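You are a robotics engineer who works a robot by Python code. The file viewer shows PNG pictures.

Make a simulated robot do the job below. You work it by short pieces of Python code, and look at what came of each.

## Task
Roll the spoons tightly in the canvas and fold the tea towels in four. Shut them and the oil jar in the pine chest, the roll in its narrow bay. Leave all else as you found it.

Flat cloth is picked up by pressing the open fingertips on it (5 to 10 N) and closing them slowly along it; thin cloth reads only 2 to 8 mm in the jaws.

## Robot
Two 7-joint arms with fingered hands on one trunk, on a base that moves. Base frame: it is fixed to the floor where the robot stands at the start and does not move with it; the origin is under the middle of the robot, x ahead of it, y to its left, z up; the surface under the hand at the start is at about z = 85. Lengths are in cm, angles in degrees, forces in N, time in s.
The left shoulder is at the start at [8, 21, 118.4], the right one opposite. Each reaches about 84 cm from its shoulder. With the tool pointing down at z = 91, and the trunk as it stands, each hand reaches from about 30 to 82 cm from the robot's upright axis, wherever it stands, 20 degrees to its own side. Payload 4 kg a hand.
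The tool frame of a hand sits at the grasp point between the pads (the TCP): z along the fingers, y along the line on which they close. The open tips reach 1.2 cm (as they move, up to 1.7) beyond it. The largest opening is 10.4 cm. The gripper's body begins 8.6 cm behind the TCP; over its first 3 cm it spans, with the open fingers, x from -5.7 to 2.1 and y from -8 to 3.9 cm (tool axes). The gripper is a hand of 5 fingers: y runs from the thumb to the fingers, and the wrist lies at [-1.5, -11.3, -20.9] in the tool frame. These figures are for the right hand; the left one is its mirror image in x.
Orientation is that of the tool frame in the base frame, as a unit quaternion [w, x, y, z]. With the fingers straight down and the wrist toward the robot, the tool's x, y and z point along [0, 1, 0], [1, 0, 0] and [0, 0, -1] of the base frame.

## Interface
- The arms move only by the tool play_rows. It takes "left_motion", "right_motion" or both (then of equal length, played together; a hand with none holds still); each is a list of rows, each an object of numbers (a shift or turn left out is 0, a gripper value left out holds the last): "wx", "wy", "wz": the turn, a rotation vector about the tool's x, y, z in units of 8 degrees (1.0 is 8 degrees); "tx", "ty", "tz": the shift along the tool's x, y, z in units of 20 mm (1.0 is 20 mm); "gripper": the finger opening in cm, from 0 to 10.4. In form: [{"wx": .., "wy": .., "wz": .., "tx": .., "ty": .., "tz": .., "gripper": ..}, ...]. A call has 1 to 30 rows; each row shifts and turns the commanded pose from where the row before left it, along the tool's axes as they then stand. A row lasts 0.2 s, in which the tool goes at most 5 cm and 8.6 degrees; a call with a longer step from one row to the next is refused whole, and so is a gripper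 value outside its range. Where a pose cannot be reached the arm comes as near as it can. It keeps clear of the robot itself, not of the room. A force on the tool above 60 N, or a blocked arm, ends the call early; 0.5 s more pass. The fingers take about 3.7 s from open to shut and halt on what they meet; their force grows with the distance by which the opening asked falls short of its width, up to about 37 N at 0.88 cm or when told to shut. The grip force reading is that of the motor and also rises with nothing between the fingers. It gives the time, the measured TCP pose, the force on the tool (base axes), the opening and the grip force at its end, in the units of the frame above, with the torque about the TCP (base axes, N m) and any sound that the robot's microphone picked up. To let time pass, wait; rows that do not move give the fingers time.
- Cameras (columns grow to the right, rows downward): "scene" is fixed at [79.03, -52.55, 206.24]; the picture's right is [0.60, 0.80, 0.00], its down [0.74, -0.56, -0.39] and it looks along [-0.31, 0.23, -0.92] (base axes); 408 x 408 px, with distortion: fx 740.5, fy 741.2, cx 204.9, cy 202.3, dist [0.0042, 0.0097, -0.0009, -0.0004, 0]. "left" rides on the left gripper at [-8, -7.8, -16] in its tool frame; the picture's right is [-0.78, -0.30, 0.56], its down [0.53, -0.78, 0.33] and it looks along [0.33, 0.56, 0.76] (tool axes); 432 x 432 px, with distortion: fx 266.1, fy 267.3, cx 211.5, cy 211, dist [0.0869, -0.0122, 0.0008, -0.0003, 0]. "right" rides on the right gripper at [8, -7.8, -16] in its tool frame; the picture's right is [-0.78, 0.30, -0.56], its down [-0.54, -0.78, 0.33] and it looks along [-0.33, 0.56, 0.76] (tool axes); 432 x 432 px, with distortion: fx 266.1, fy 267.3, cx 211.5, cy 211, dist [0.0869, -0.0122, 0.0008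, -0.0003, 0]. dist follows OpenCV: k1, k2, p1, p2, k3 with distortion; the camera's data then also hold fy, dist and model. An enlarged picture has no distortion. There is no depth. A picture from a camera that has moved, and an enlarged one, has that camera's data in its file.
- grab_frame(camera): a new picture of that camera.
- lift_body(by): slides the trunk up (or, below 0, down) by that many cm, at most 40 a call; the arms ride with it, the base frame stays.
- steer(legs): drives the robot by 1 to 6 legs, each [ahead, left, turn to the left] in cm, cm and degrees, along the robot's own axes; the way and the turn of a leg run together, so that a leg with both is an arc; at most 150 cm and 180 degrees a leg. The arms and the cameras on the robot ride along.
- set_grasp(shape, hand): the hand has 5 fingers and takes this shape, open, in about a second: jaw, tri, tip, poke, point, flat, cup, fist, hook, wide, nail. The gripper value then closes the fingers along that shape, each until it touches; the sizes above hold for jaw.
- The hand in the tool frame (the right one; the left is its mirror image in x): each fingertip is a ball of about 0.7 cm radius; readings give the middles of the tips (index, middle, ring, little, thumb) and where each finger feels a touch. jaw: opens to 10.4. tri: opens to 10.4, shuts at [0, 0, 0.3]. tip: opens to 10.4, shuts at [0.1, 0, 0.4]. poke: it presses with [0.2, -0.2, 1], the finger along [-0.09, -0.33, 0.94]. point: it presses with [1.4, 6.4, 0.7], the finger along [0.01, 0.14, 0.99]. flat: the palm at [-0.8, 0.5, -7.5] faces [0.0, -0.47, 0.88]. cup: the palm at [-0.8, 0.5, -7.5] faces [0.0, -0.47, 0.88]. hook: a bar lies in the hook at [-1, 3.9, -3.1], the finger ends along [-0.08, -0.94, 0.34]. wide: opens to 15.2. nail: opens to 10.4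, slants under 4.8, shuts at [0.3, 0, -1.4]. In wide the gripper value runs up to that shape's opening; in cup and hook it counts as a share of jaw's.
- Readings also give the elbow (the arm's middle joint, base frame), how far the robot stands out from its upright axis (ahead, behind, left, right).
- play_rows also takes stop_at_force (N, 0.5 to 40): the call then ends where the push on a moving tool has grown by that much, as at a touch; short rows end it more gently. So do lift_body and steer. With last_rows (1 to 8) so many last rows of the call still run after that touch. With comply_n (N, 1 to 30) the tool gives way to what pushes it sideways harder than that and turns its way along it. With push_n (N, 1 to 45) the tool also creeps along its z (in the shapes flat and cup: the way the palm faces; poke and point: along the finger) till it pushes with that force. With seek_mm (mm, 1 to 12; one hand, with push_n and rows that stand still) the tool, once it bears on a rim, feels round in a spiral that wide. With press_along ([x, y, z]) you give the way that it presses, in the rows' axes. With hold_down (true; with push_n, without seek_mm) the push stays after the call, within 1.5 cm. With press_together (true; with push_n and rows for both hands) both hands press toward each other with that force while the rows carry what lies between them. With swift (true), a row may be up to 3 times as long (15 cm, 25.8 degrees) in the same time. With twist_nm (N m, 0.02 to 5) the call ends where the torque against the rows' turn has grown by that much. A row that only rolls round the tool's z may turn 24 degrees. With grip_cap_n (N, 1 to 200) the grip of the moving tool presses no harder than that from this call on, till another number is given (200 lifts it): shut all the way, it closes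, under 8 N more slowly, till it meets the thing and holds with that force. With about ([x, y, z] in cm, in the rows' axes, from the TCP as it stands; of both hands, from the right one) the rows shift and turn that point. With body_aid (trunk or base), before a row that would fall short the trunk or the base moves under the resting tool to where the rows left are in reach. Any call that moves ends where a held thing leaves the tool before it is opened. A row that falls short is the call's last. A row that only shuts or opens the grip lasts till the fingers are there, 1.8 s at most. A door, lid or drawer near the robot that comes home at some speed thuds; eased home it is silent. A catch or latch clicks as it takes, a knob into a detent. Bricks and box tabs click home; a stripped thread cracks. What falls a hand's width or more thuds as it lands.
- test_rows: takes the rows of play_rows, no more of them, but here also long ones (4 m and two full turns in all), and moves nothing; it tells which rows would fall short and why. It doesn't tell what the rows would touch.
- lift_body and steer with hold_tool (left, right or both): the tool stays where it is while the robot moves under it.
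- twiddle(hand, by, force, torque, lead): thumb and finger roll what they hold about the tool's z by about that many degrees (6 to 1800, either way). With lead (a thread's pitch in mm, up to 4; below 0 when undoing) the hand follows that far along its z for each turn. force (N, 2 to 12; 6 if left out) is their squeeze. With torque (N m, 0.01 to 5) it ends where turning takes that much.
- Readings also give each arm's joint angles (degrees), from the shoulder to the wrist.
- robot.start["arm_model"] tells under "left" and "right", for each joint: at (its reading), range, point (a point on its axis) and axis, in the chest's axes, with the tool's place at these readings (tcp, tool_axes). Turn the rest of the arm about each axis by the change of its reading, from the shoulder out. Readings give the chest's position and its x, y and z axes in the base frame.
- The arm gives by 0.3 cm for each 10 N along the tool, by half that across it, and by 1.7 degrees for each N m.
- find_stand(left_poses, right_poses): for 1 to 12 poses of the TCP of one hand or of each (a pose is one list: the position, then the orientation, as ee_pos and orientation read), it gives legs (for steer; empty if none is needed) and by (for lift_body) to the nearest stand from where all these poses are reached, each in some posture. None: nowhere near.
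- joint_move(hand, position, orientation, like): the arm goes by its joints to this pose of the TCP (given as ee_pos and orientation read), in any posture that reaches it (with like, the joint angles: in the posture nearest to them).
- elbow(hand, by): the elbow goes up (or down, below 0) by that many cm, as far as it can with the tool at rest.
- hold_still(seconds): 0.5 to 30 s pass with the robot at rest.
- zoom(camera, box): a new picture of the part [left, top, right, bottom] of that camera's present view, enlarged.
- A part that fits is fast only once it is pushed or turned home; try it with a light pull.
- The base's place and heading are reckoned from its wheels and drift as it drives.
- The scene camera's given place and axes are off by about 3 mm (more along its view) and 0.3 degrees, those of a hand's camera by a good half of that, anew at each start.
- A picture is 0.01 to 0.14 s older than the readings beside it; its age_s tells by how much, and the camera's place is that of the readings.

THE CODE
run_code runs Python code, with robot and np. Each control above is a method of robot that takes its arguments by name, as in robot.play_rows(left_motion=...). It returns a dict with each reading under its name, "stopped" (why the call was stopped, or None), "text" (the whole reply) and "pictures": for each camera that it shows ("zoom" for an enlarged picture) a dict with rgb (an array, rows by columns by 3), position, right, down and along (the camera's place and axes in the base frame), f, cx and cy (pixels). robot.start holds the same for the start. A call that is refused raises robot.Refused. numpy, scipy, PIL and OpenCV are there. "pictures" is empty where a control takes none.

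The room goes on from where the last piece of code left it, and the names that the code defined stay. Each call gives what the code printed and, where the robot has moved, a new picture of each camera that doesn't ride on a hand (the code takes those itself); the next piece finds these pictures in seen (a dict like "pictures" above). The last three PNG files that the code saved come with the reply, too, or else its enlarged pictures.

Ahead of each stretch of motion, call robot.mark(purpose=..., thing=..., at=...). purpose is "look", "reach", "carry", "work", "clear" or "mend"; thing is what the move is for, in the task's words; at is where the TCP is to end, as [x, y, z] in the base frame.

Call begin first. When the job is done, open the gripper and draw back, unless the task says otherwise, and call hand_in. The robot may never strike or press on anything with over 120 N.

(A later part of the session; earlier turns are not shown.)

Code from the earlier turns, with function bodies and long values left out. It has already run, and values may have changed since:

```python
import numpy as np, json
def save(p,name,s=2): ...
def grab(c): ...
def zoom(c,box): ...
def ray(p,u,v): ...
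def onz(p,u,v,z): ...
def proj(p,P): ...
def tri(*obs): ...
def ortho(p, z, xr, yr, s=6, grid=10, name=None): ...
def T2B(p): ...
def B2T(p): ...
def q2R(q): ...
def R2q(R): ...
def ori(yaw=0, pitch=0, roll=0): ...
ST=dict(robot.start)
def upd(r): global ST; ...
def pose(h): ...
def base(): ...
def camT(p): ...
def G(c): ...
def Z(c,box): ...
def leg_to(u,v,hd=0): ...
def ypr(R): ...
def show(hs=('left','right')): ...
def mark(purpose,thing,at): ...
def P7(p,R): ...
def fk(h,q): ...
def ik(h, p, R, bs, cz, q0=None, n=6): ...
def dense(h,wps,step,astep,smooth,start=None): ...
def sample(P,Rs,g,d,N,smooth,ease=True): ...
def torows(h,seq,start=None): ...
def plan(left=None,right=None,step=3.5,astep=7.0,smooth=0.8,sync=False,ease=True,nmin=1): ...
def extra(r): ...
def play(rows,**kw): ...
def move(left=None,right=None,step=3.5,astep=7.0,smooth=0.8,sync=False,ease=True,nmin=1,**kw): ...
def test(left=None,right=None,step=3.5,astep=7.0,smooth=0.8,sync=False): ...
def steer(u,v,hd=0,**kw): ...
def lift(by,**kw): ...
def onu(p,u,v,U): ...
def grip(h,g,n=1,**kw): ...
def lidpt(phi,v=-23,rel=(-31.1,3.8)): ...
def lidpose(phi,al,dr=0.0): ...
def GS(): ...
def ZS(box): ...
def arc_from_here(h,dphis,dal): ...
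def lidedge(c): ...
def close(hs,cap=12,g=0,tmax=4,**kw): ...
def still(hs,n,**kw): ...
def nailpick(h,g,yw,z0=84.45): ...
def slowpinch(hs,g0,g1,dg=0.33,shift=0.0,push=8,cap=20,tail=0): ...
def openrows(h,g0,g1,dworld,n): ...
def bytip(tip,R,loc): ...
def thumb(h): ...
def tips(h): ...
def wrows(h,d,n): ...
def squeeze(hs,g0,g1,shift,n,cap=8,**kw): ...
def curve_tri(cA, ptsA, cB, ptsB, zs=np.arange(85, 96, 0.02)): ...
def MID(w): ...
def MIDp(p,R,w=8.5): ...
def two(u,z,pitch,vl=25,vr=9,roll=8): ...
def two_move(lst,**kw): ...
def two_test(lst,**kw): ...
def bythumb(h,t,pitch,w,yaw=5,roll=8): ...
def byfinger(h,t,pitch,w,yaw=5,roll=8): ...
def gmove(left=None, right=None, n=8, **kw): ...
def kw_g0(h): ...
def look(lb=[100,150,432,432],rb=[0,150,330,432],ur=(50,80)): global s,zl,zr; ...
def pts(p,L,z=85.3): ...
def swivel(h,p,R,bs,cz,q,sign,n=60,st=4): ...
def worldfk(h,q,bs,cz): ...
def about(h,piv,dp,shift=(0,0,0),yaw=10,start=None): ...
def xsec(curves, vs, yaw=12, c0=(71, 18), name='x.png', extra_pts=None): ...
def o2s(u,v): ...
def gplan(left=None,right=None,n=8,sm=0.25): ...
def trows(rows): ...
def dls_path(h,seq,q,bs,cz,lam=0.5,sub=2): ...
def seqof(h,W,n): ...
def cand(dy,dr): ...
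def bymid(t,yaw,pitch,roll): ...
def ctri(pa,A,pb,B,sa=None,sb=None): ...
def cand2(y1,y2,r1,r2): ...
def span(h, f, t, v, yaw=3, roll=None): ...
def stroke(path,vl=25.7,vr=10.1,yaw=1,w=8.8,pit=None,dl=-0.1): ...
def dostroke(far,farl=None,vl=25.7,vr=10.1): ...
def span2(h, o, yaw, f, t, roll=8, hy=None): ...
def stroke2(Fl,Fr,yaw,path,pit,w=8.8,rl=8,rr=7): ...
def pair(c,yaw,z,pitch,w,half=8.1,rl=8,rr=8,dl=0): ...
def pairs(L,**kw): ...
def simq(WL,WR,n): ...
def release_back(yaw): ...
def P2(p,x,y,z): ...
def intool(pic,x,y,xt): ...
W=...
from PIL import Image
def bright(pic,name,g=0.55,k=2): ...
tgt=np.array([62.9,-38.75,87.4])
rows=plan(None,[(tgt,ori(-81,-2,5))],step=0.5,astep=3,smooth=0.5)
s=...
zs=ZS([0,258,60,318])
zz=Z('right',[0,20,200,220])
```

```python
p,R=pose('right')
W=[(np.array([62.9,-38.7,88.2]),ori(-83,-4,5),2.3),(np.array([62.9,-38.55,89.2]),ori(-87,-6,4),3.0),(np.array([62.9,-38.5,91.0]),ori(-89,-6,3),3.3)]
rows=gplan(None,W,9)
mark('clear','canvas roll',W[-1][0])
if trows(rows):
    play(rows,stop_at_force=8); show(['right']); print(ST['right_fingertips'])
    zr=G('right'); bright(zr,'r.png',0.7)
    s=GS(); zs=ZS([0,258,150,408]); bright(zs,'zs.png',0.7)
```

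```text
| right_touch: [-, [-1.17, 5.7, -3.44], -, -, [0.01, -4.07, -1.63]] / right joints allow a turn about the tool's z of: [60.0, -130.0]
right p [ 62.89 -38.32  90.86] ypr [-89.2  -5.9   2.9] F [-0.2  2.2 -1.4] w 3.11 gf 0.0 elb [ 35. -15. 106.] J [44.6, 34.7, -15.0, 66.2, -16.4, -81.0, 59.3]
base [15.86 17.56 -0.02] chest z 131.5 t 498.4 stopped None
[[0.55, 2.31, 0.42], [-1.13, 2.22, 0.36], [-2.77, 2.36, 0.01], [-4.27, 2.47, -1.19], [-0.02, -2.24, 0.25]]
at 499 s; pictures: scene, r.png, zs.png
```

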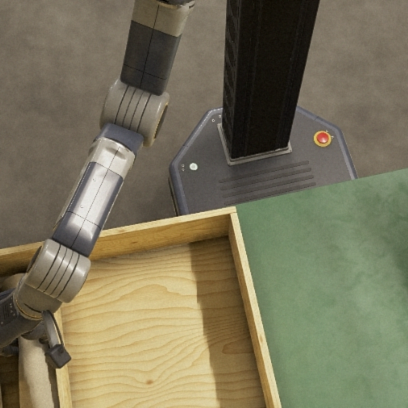

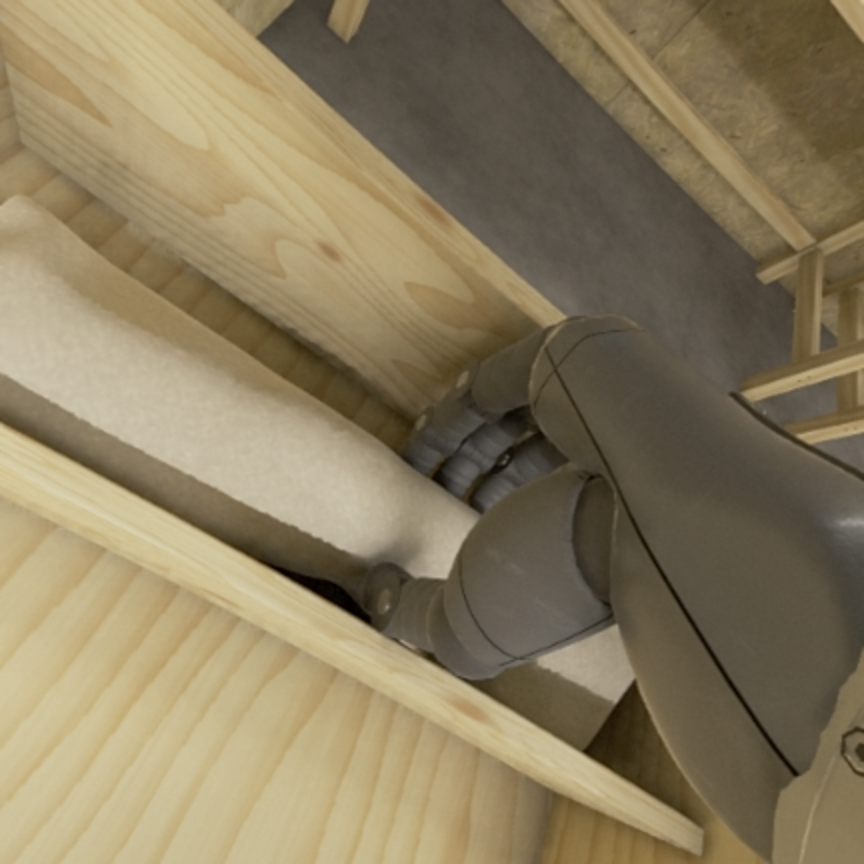

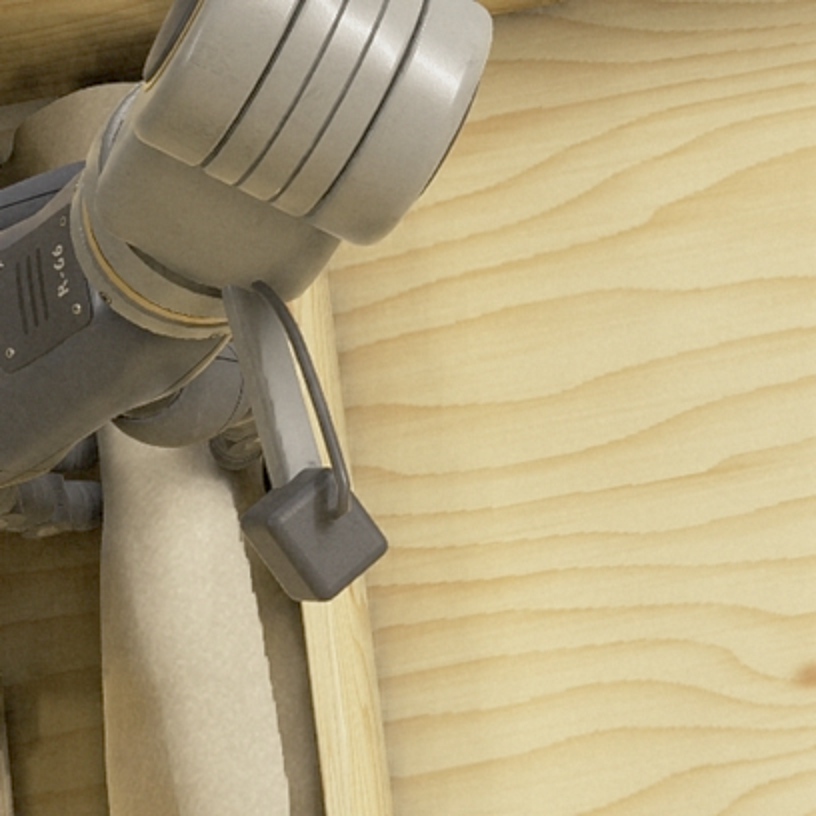

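```python
W=[(np.array([62.9,-38.2,93.0]),ori(-89,-6,3),3.5),(np.array([62.7,-37.4,96.0]),ori(-88,-6,2),4.6),(np.array([61.5,-36.0,101.0]),ori(-80,-8,0),5.0),(np.array([59.5,-34.0,106.0]),ori(-70,-12,0),5.0)]
rows=gplan(None,W,12)
mark('clear','canvas roll',W[-1][0])
if trows(rows):
    play(rows); show(['right'])
    zr=G('right'); bright(zr,'r.png',0.7)
    s=GS(); zs=ZS([0,258,150,408]); bright(zs,'zs.png',0.7)
    ortho(zr,88,(45,85),(-50,-28),20,5,'o.png')
```

```text
| right joints allow a turn about the tool's z of: [100.0, -140.0]
right p [ 59.47 -34.15 106.05] ypr [-70.1 -12.    0.2] F [-0.  -1.9 -0.1] w 4.84 gf 0.0 elb [ 36. -18. 108.] J [48.2, 43.0, -13.9, 88.4, -4.3, -109.1, 32.0]
base [15.86 17.56 -0.02] chest z 131.54 t 501.8 stopped None
at 502 s; pictures: scene, r.png, zs.png, o.png
```

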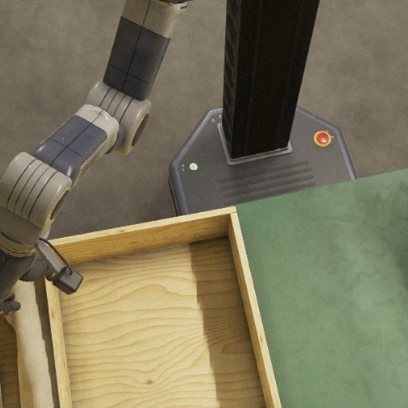

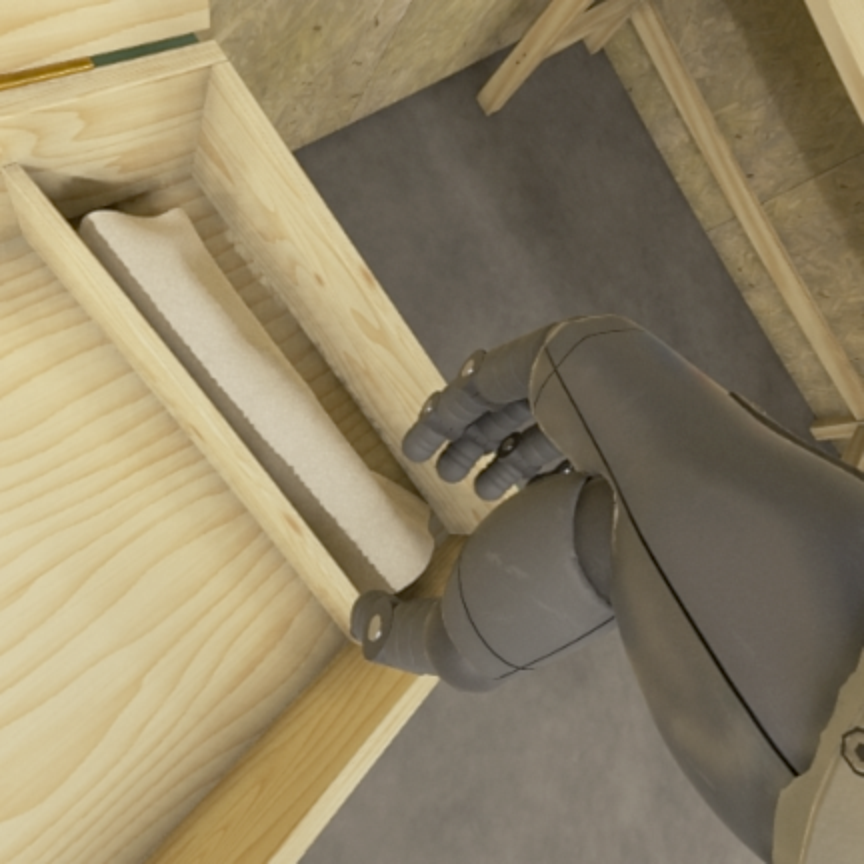

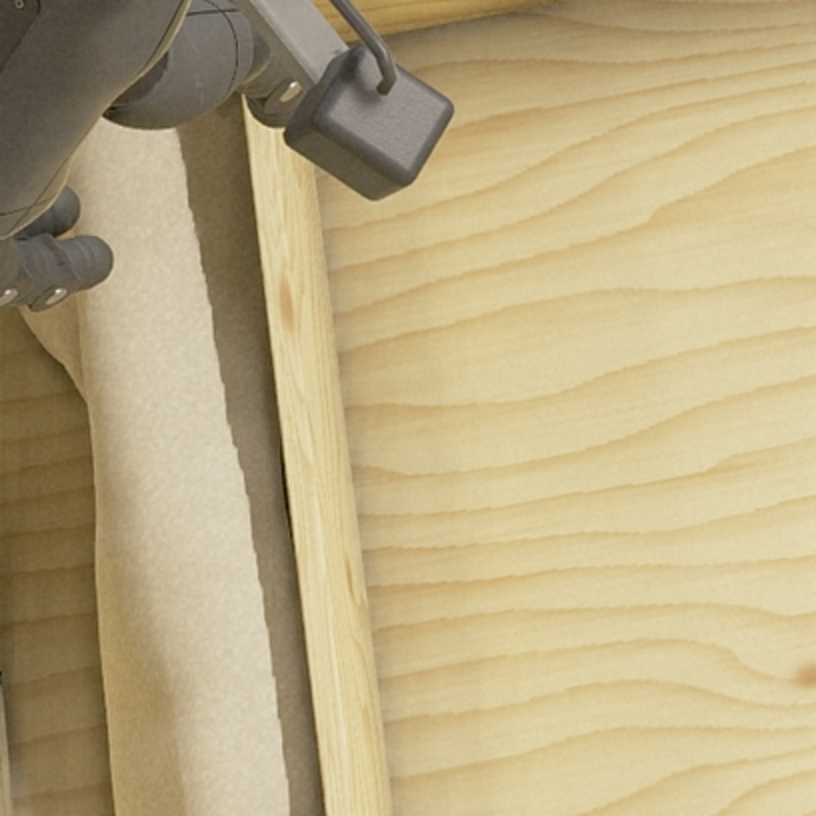

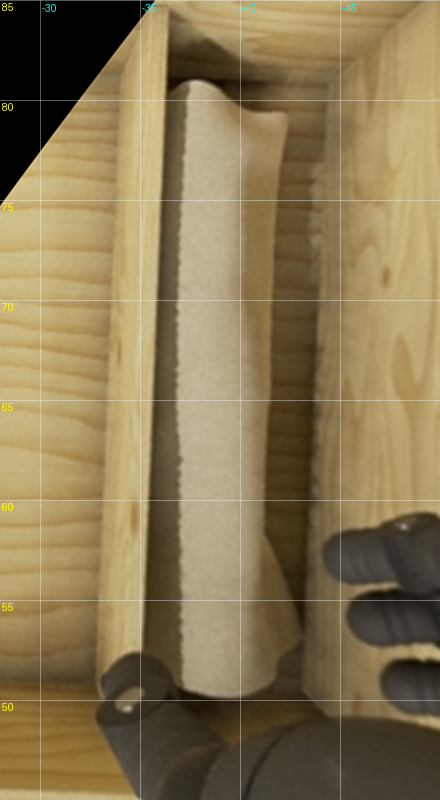

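```python
zz=Z('right',[160,210,250,300]); bright(zz,'zr.png',0.6,2)
zz2=Z('right',[20,80,130,190]); bright(zz2,'zr2.png',0.6,2)
zl=G('left'); save(zl,'l.png')
```

```text
at 502 s; pictures: zr.png, zr2.png, l.png
```

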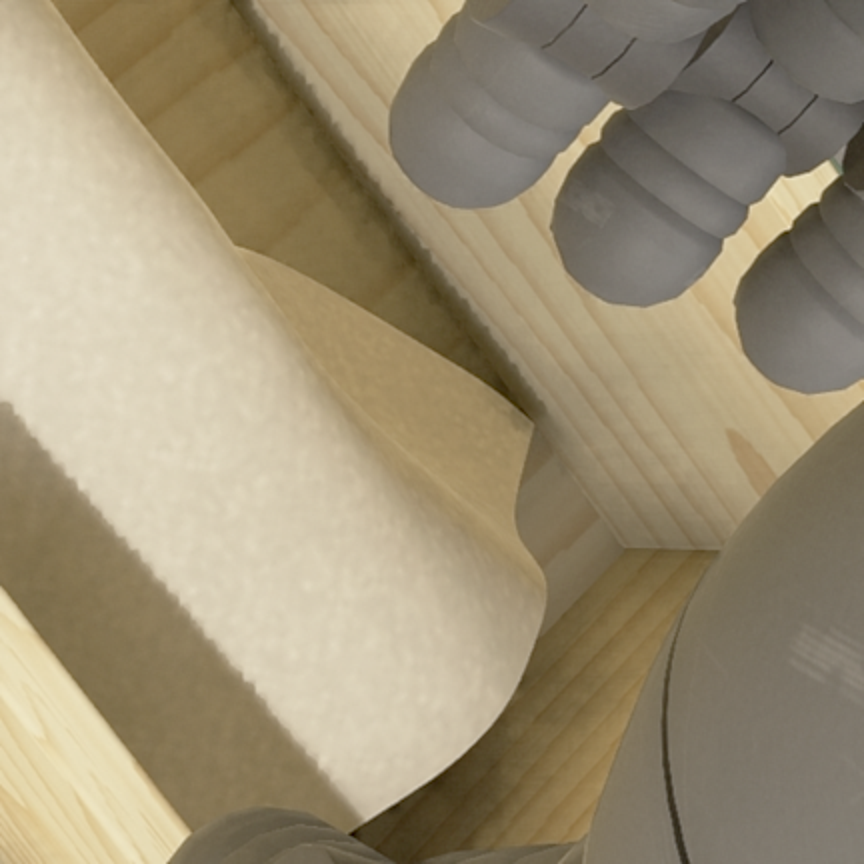

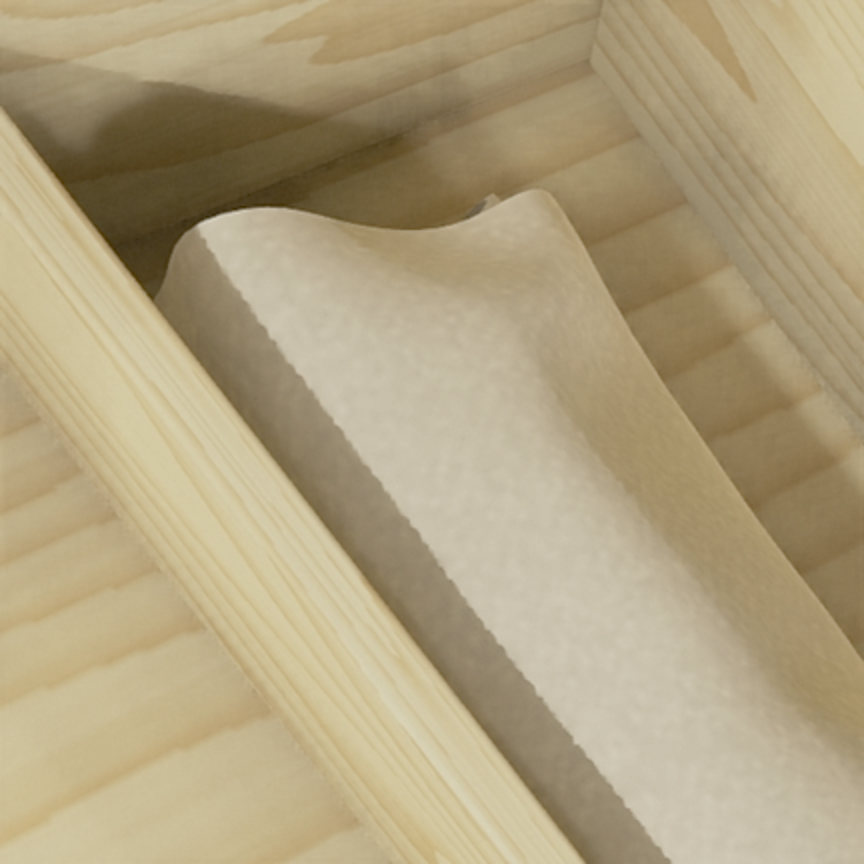

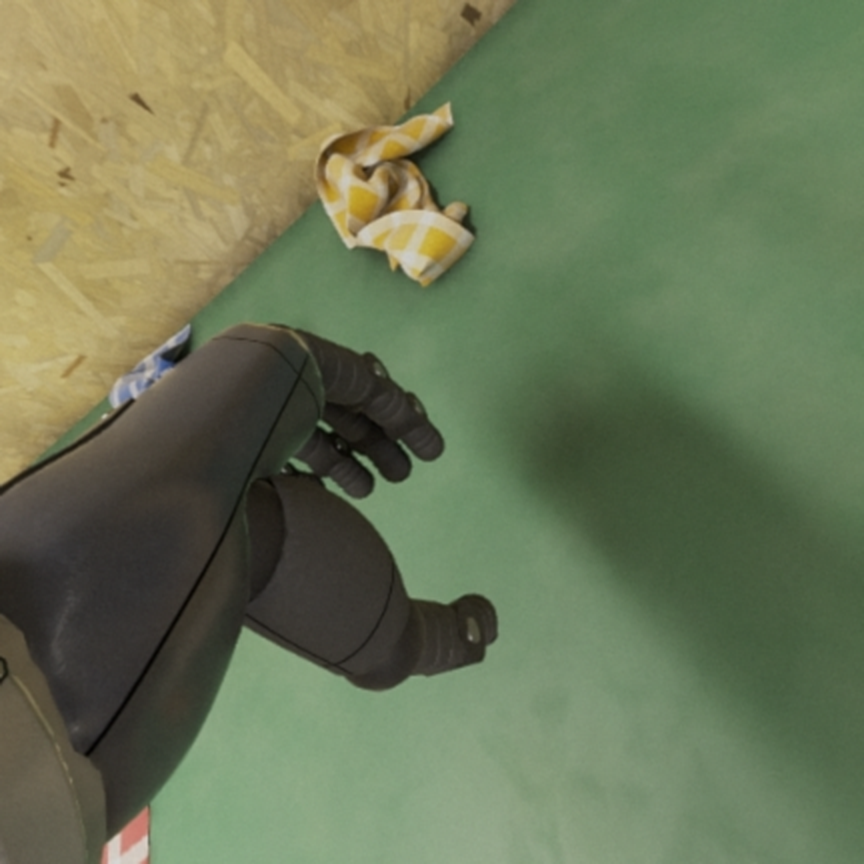

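```python
WR=[(np.array([62,-20,108.0]),ori(-42,-5,3),5.0),(np.array([64.5,-3,106.0]),ori(-12,2,5),5.0),(np.array([65,5.0,101.0]),ori(0,2,5),5.0)]
WL=[(np.array([65.7,33,98.0]),ori(-5,3,-4),5.1),(np.array([65.3,31,100.0]),ori(-2,2,-5),5.0),(np.array([65,30,101.0]),ori(0,2,-5),5.0)]
simq(WL,WR,12)
rows=plan([w[:2] for w in WL],[w[:2] for w in WR],step=4.2,astep=7.5)
mark('reach','red tea towel',(65,66.5,101))
if trows(rows):
    play(rows); show()
    s=GS(); zs=ZS([0,258,150,408]); bright(zs,'zs.png',0.7)
    steer(16,79,0); show()
    zr=G('right'); zl=G('left')
    a=ortho(zr,85.2,(42,92),(56,102),16,5,'or.png'); b=ortho(zl,85.2,(42,92),(56,102),16,5,'ol.png')
```

```text
left
[[ 57.  59. -99. 106.  29. -62.  55.]
 [ 52.  60. -95. 108.  30. -69.  60.]
 [ 49.  60. -93. 109.  29. -74.  63.]]
right
[[  39.   34.  -21.  108.    2. -110.   26.]
 [  28.   25.  -32.  115.    6.  -97.   22.]
 [  22.   20.  -38.  109.    5.  -86.   21.]]
  | left joints allow a turn about the tool's z of: [210.0, -120.0] / right joints allow a turn about the tool's z of: [60.0, -210.0]
left p [ 64.99  30.08 101.03] ypr [-0.1  2.2 -5.1] F [-0.4 -0.4  1.6] w 5.21 gf 0.1 elb [ 39.  60. 116.] J [49.9, 59.6, -93.3, 110.7, 28.3, -74.1, 63.7]
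right p [ 64.9    4.92 101.08] ypr [-0.   1.8  5. ] F [-1.   1.  -0.3] w 4.84 gf 0.2 elb [ 31.  -8. 103.] J [22.6, 19.1, -37.7, 110.8, 4.4, -87.3, 20.7]
base [15.87 17.55 -0.02] chest z 131.49 t 505.4 stopped None
left p [ 65.31  89.58 101.01] ypr [-0.5  2.1 -5.2] F [-1.   0.9  0.3] w 5.21 gf 0.1 elb [ 40. 119. 116.] J [49.7, 59.6, -93.2, 110.7, 28.2, -74.2, 63.8]
right p [ 65.04  64.43 101.15] ypr [-0.5  1.7  4.9] F [-1.1  0.4  0.7] w 4.84 gf 0.1 elb [ 31.  52. 103.] J [22.7, 19.1, -37.7, 110.9, 4.5, -87.3, 20.5]
base [16.29 77.83 -0.52] chest z 131.49 t 508.8 stopped None
at 509 s; pictures: scene, zs.png, or.png, ol.png
```

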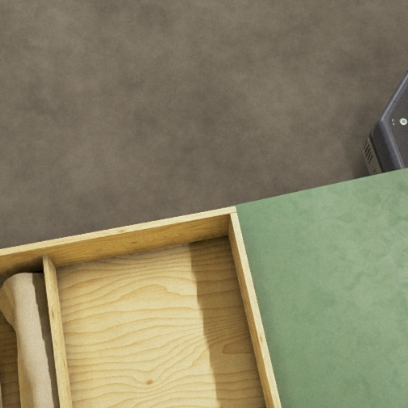

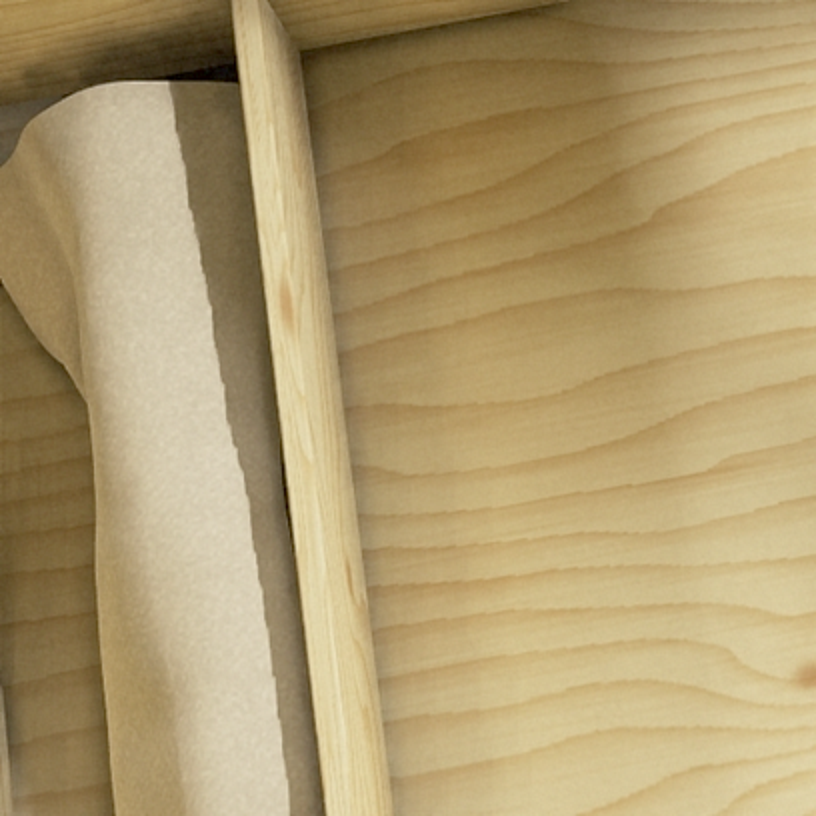

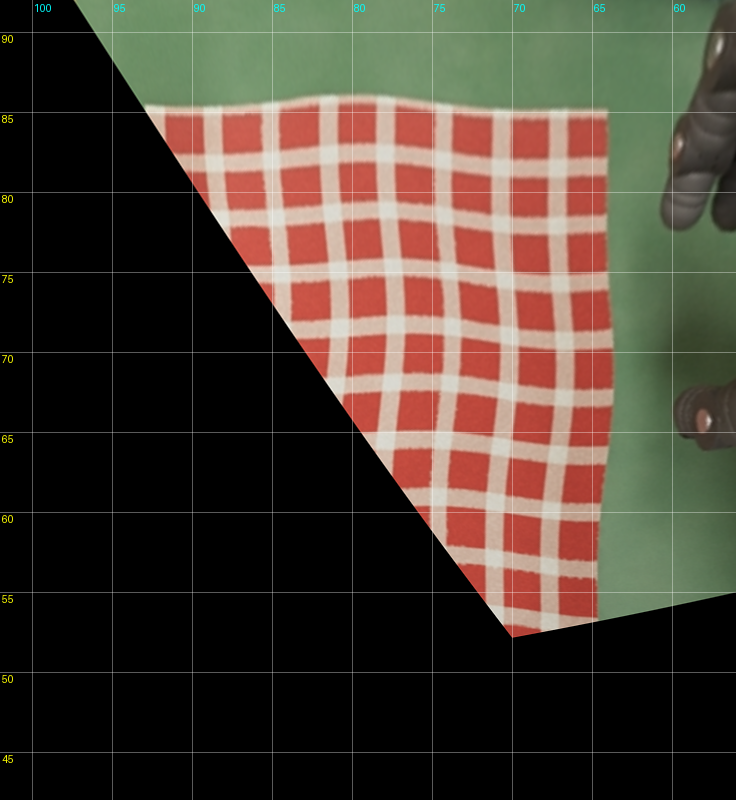

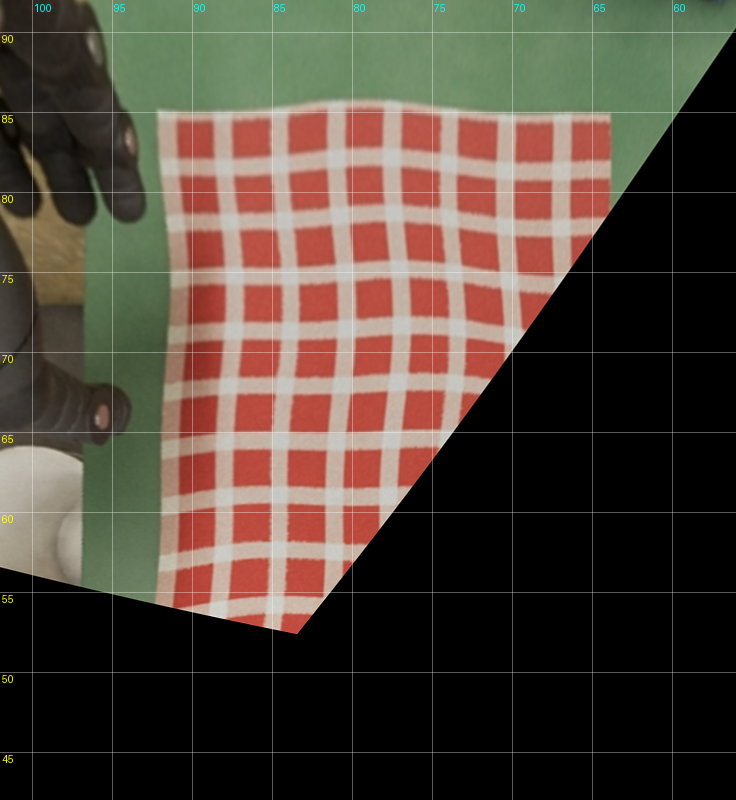

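```python
pl=np.array([67.1,88.7,86.5]); pr=np.array([66.6,66.8,86.5])
mark('reach','red tea towel',pr)
rows=plan([(pl+[0,0.2,4],ori(0,1,-5)),(pl,ori(0,1,-5))],[(pr+[0,-0.2,4],ori(0,1,5)),(pr,ori(0,1,5))],step=3,sync=True)
if trows(rows):
    play(rows)
    still(['left','right'],4,push_n=7); show(); print(tips('left')); print(tips('right'))
    mark('work','red tea towel',pr)
    slowpinch(['left','right'],5.0,1.3,shift=0,push=7); show()
    zr=G('right'); zl=G('left'); save(zr,'r.png'); save(zl,'l.png')
```

```text
| left joints allow a turn about the tool's z of: [50.0, -150.0] / right joints allow a turn about the tool's z of: [160.0, -180.0]
  | left joints allow a turn about the tool's z of: [50.0, -150.0] / right joints allow a turn about the tool's z of: [160.0, -180.0]
left p [67.05 88.53 86.25] ypr [-0.1  1.  -5. ] F [-0.9  0.8  8.8] w 5.21 gf 0.0 elb [ 38. 116. 111.] J [48.0, 46.5, -104.3, 88.8, 13.1, -54.5, 66.5]
right p [66.62 66.62 86.28] ypr [0.  1.3 4.9] F [-0.7 -0.5  6.8] w 4.92 gf 0.1 elb [ 27.  54. 102.] J [21.1, 9.2, -39.3, 89.0, -2.8, -58.3, 21.7]
base [16.29 77.77 -0.52] chest z 131.5 t 512.1 stopped None
[[70.37 87.89 85.97]
 [70.36 89.57 85.81]
 [70.4  91.33 86.06]
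 [70.57 92.79 87.12]
 [63.68 88.63 85.9 ]]
[[69.66 67.21 86.01]
 [69.86 65.52 85.81]
 [69.83 63.8  86.11]
 [69.9  62.26 87.21]
 [63.38 66.61 85.86]]
  | left joints allow a turn about the tool's z of: [50.0, -150.0] / right joints allow a turn about the tool's z of: [160.0, -180.0] / stopped in row 2 (left hand): the held thing left the tool; the commanded pose is now the measured one
left p [67.08 88.54 86.25] ypr [-0.1  1.3 -4.9] F [-0.5 -0.2  5.1] w 4.29 gf 0.2 elb [ 38. 116. 111.] J [48.4, 46.3, -104.4, 89.1, 12.6, -54.4, 66.7]
right p [66.74 66.62 86.22] ypr [0.  1.3 4.9] F [-0.7 -0.4  0.8] w 3.17 gf 6.1 elb [ 27.  54. 102.] J [21.0, 9.2, -39.3, 88.9, -2.8, -58.3, 21.7]
base [16.3  77.77 -0.52] chest z 131.49 t 513.2 stopped stopped in row 2 (left hand): the held thing left the tool; the commanded pose is now the measured one
at 514 s; pictures: scene, r.png, l.png
```

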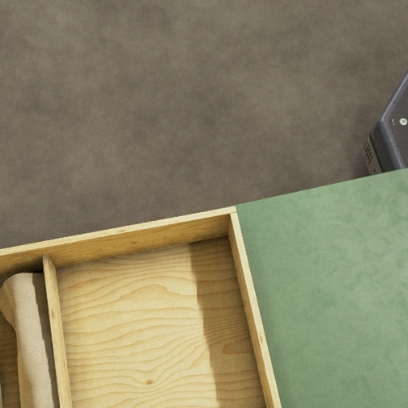

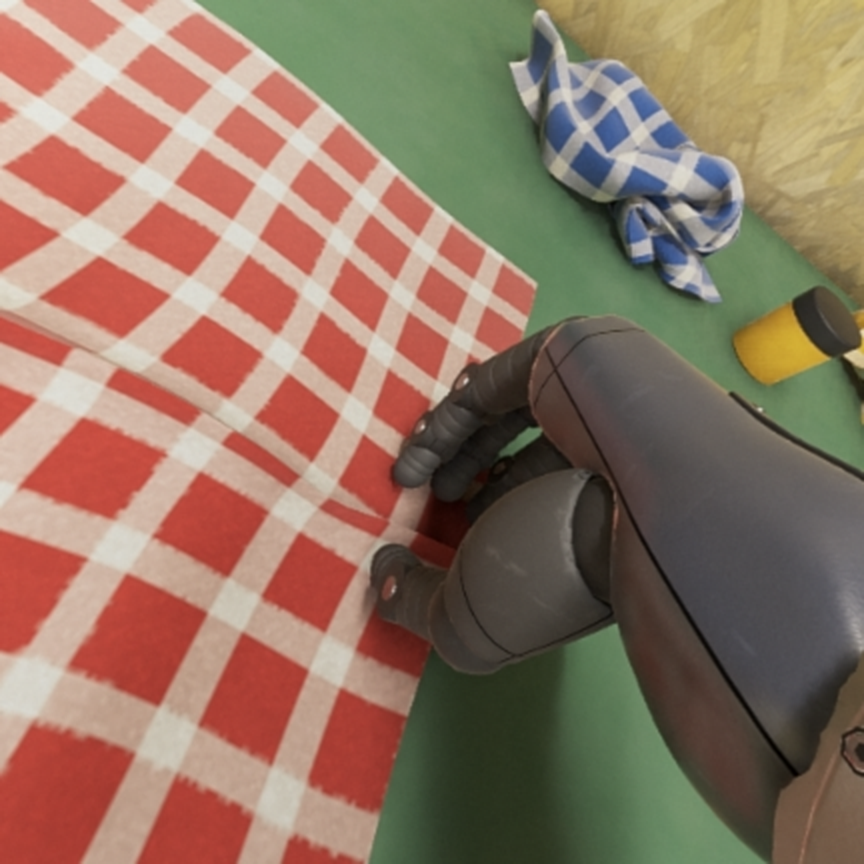

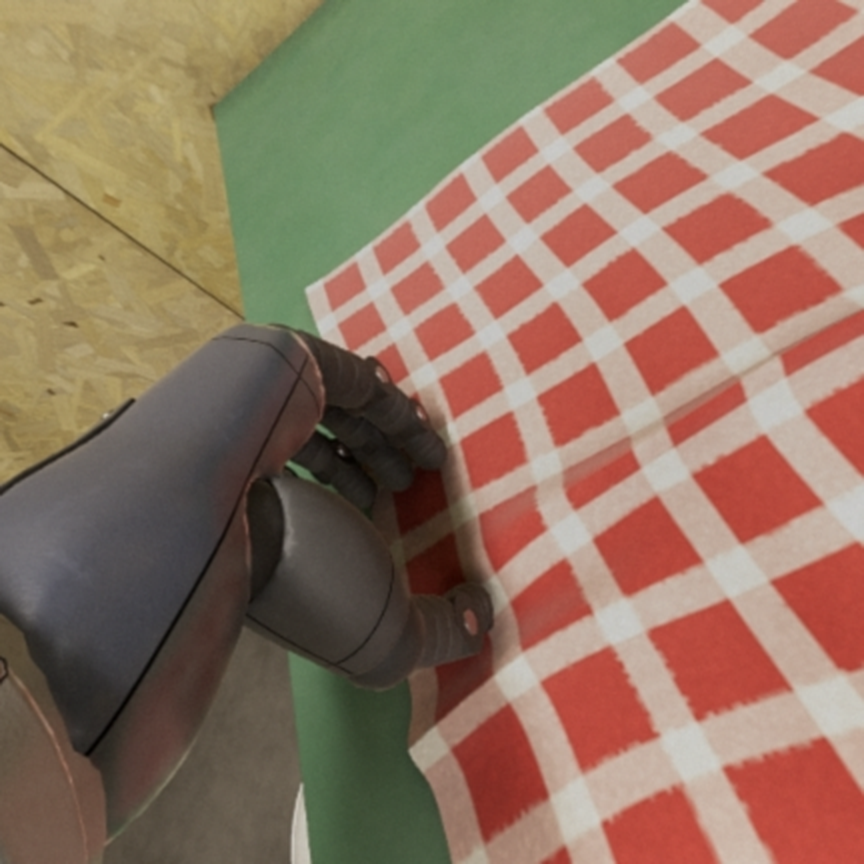

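```python
zr=Z('right',[60,160,280,380]); save(zr,'zr.png',2 if zr['rgb'].shape[0]<600 else 1)
zl=Z('left',[160,170,380,390]); save(zl,'zl.png',2 if zl['rgb'].shape[0]<600 else 1)
print(tips('left')); print(tips('right')); print(ST['left_touch'],ST['right_touch'])
a=ortho(G('right'),85.2,(52,88),(60,96),12,5); b=ortho(G('left'),85.2,(52,88),(60,96),12,5)
print(type(a))
Image.fromarray(np.hstack([np.array(b),np.array(a)])).save('o.png')
```

```text
[[69.98 87.84 86.01]
 [69.98 89.57 85.8 ]
 [70.06 91.31 86.11]
 [70.11 92.84 87.19]
 [64.27 88.51 85.86]]
[[68.62 67.26 86.03]
 [68.98 65.51 85.91]
 [68.59 63.8  85.99]
 [68.86 62.23 87.08]
 [65.04 66.63 86.12]]
[None, None, None, None, [-0.14, -2.12, 0.74]] [None, [-1.17, 5.7, -3.44], None, None, [0.01, -4.07, -1.63]]
<class 'PIL.Image.Image'>
at 514 s; pictures: zr.png, zl.png, o.png
```

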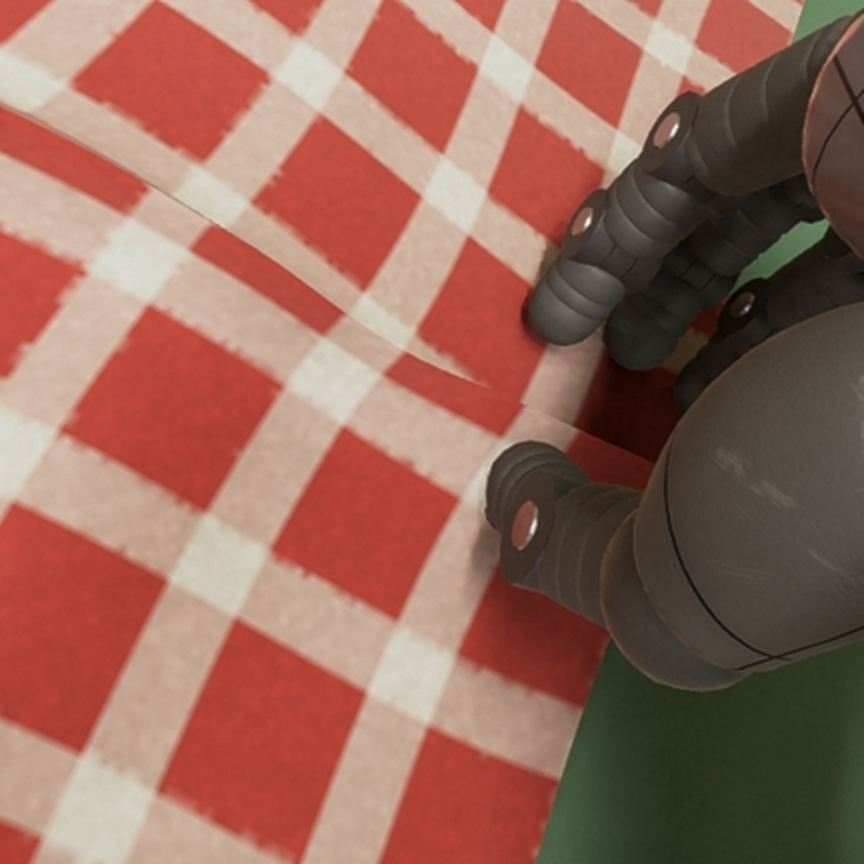

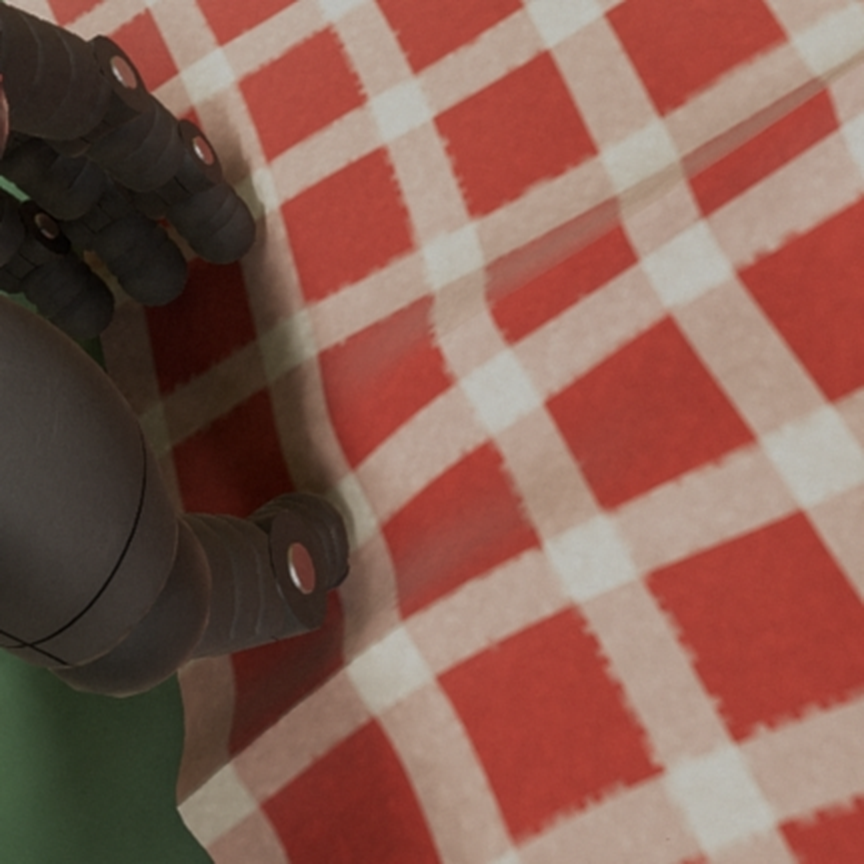

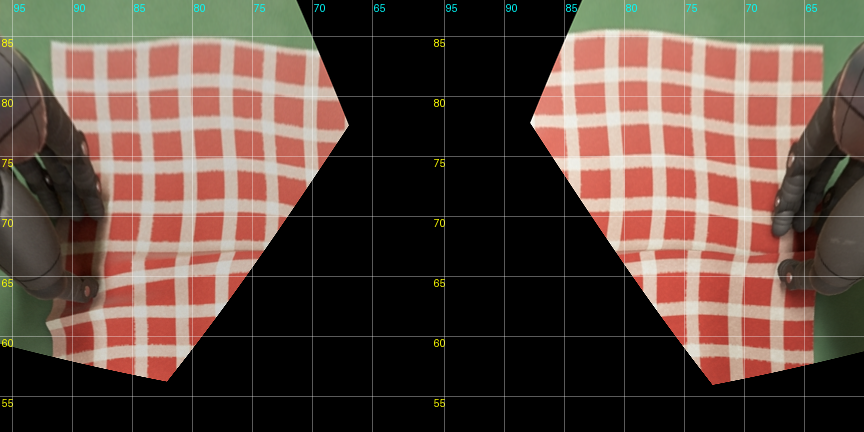

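```python
gl=[3.95,3.6,3.25,2.9,2.55,2.2,1.85,1.5]
gr=[3.15,3.15,3.15,2.82,2.5,2.17,1.84,1.5]
r=upd(robot.play_rows(left_motion=[dict(gripper=g) for g in gl],right_motion=[dict(gripper=g) for g in gr],push_n=7,grip_cap_n=20)); extra(r); show()
zr=Z('right',[60,160,280,380]); save(zr,'zr.png',2 if zr['rgb'].shape[0]<600 else 1)
zl=Z('left',[160,170,380,390]); save(zl,'zl.png',2 if zl['rgb'].shape[0]<600 else 1)
print(tips('left')); print(tips('right'))
```

```text
| left joints allow a turn about the tool's z of: [50.0, -150.0] / right joints allow a turn about the tool's z of: [160.0, -180.0]
left p [67.13 88.6  86.14] ypr [-0.1  1.5 -4.9] F [-0.1 -0.7  7. ] w 1.23 gf 3.0 elb [ 38. 116. 111.] J [48.5, 46.0, -104.3, 88.9, 12.3, -54.2, 66.3]
right p [66.8  66.69 86.15] ypr [0.  1.5 4.8] F [ 0.8 -0.2  5.2] w 1.39 gf 6.1 elb [ 27.  54. 102.] J [20.7, 9.2, -39.1, 88.6, -3.0, -57.9, 21.8]
base [16.29 77.77 -0.52] chest z 131.48 t 531.5 stopped None
[[68.22 88.03 85.94]
 [68.46 89.64 85.8 ]
 [68.1  91.4  86.01]
 [68.29 92.84 87.03]
 [66.49 88.49 86.03]]
[[67.91 67.37 85.94]
 [68.02 65.61 85.77]
 [67.87 63.98 85.95]
 [68.09 62.37 87.04]
 [66.31 66.78 86.1 ]]
at 532 s; pictures: scene, zr.png, zl.png
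```

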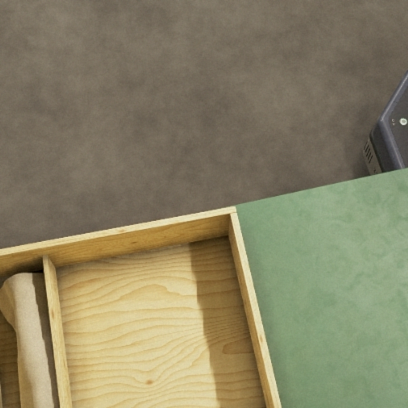

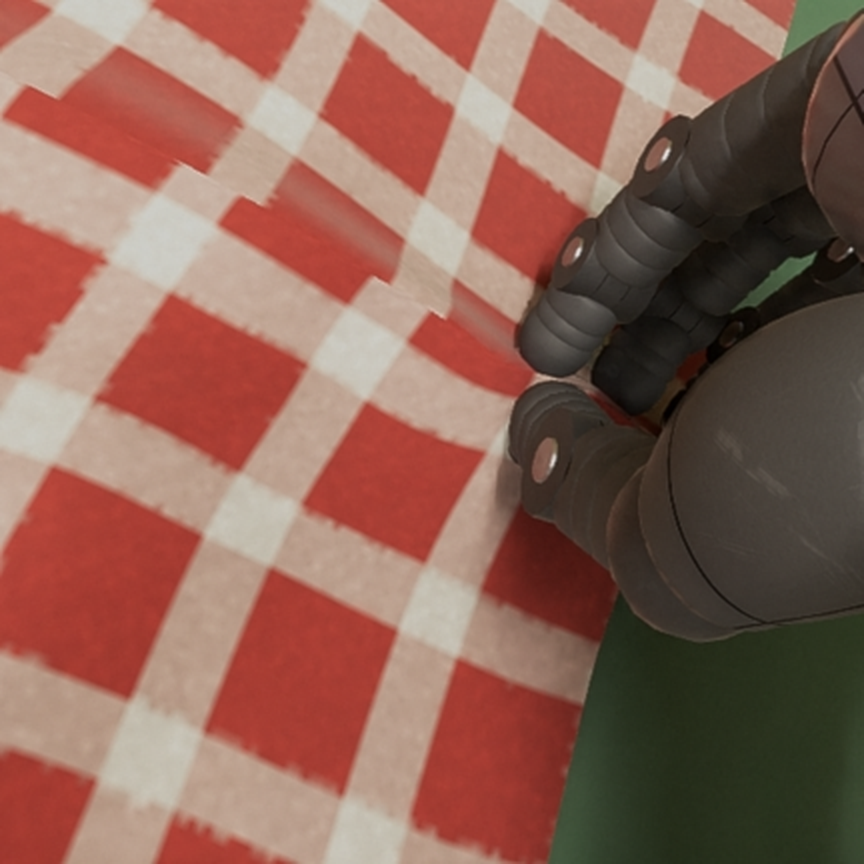

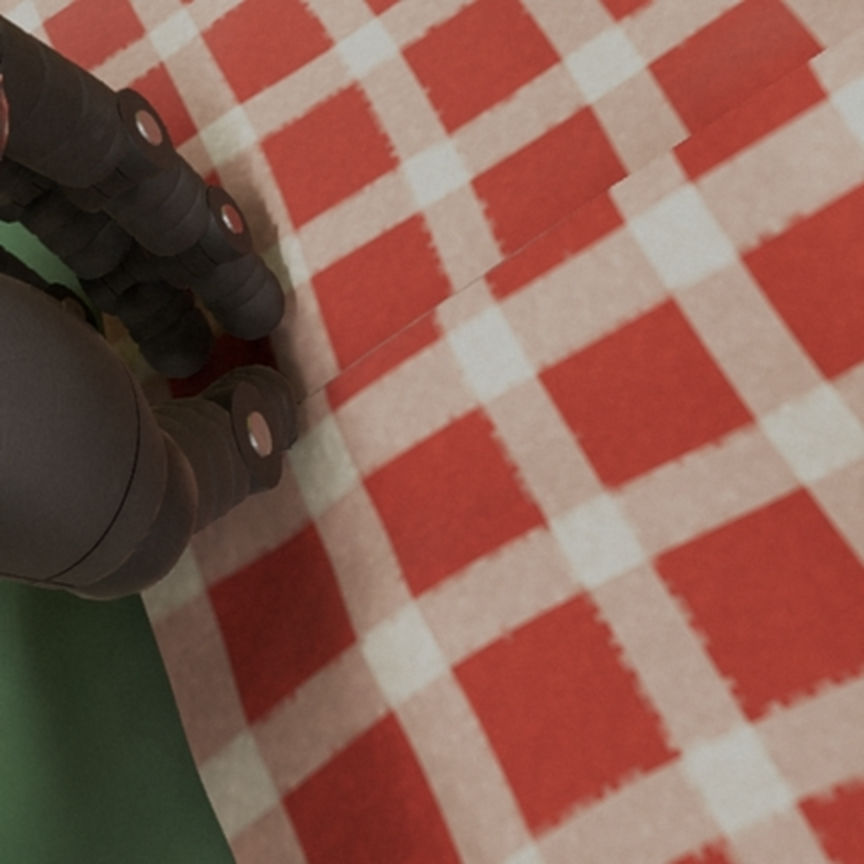

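```python
r=close(['left','right'],25,0,1,push_n=6); show()
print(tips('left')); print(tips('right'))
pl,Rl=pose('left'); pr,Rr=pose('right')
mark('work','red tea towel',pr+[0,0,5])
move([(pl+[0,0,5],Rl)],[(pr+[0,0,5],Rr)],step=1.5); show()
zr=G('right'); zl=G('left'); save(zr,'r.png'); save(zl,'l.png')
```

```text
| left joints allow a turn about the tool's z of: [50.0, -150.0] / right joints allow a turn about the tool's z of: [160.0, -180.0] / stopped in row 2 (left hand): the held thing left the tool; the commanded pose is now the measured one
left p [67.12 88.55 86.22] ypr [-0.1  1.3 -4.9] F [-0.8  0.2  7.8] w 0.0 gf 0.0 elb [ 38. 116. 111.] J [48.4, 46.0, -104.2, 89.0, 12.4, -54.4, 66.3]
right p [66.75 66.72 86.23] ypr [0.  1.2 5. ] F [0.8 0.2 1.9] w 0.56 gf 25.0 elb [ 27.  54. 102.] J [20.6, 9.4, -39.1, 88.8, -2.8, -58.3, 21.9]
base [16.29 77.77 -0.52] chest z 131.49 t 533.2 stopped stopped in row 2 (left hand): the held thing left the tool; the commanded pose is now the measured one
[[67.8  87.78 85.81]
 [67.43 89.7  85.86]
 [67.22 91.38 86.02]
 [67.33 92.96 87.05]
 [66.73 88.49 85.89]]
[[67.7  67.46 86.01]
 [67.54 65.62 86.  ]
 [67.36 64.06 85.98]
 [67.59 62.33 87.13]
 [66.48 66.81 86.25]]
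  | left joints allow a turn about the tool's z of: [40.0, -140.0] / right joints allow a turn about the tool's z of: [170.0, -200.0]
left p [67.06 88.51 91.04] ypr [-0.1  1.2 -4.9] F [-1.4  0.2  0.1] w 0.0 gf 3.9 elb [ 39. 117. 113.] J [48.3, 50.2, -100.9, 96.2, 17.6, -61.4, 64.7]
right p [66.77 66.74 91.12] ypr [0.  1.2 5. ] F [-1.  -1.1  0.4] w 0.17 gf 24.3 elb [ 28.  53. 102.] J [19.6, 12.1, -38.5, 96.0, -1.4, -67.8, 22.1]
base [16.3  77.77 -0.52] chest z 131.47 t 534.9 stopped None
at 535 s; pictures: scene, r.png, l.png
```

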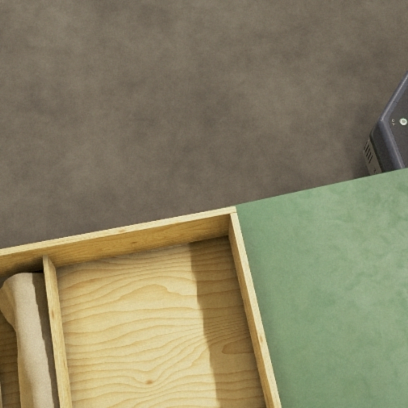

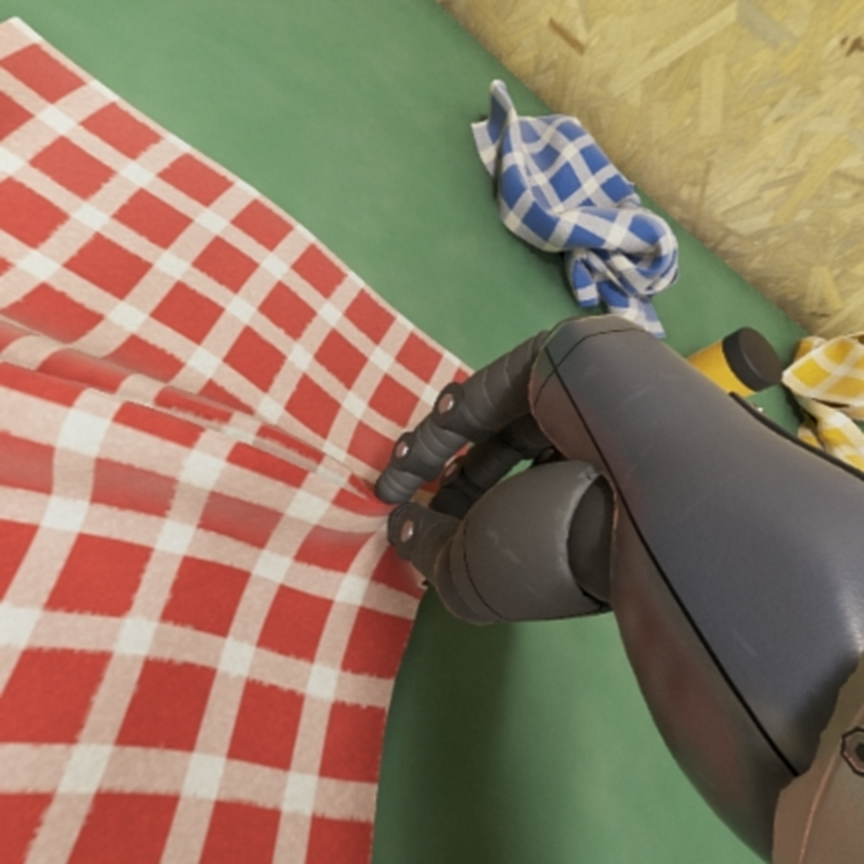

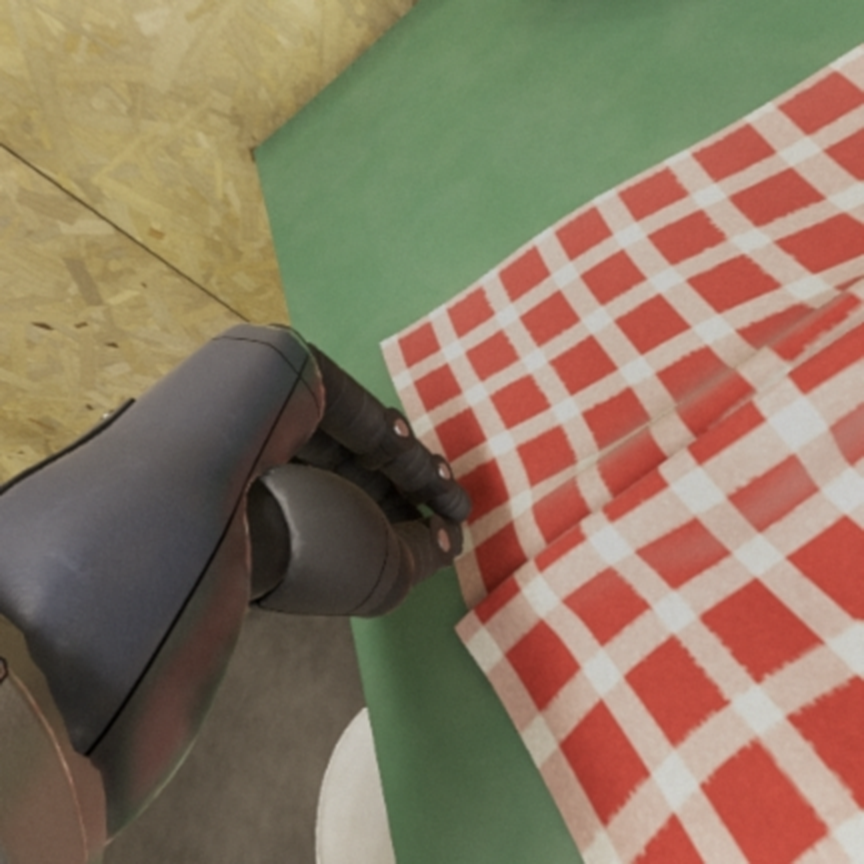

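```python
zr=Z('right',[0,100,260,360]); save(zr,'zr.png',2 if zr['rgb'].shape[0]<600 else 1)
zl=Z('left',[180,130,432,382]); save(zl,'zl.png',2 if zl['rgb'].shape[0]<600 else 1)
gr_=G('right'); gl_=G('left')
a=ortho(gr_,85.6,(52,88),(60,96),20,5); b=ortho(gl_,85.6,(52,88),(60,96),20,5)
Image.fromarray(np.hstack([np.array(b),np.array(a)])).save('o.png')
```

```text
at 536 s; pictures: zr.png, zl.png, o.png
```

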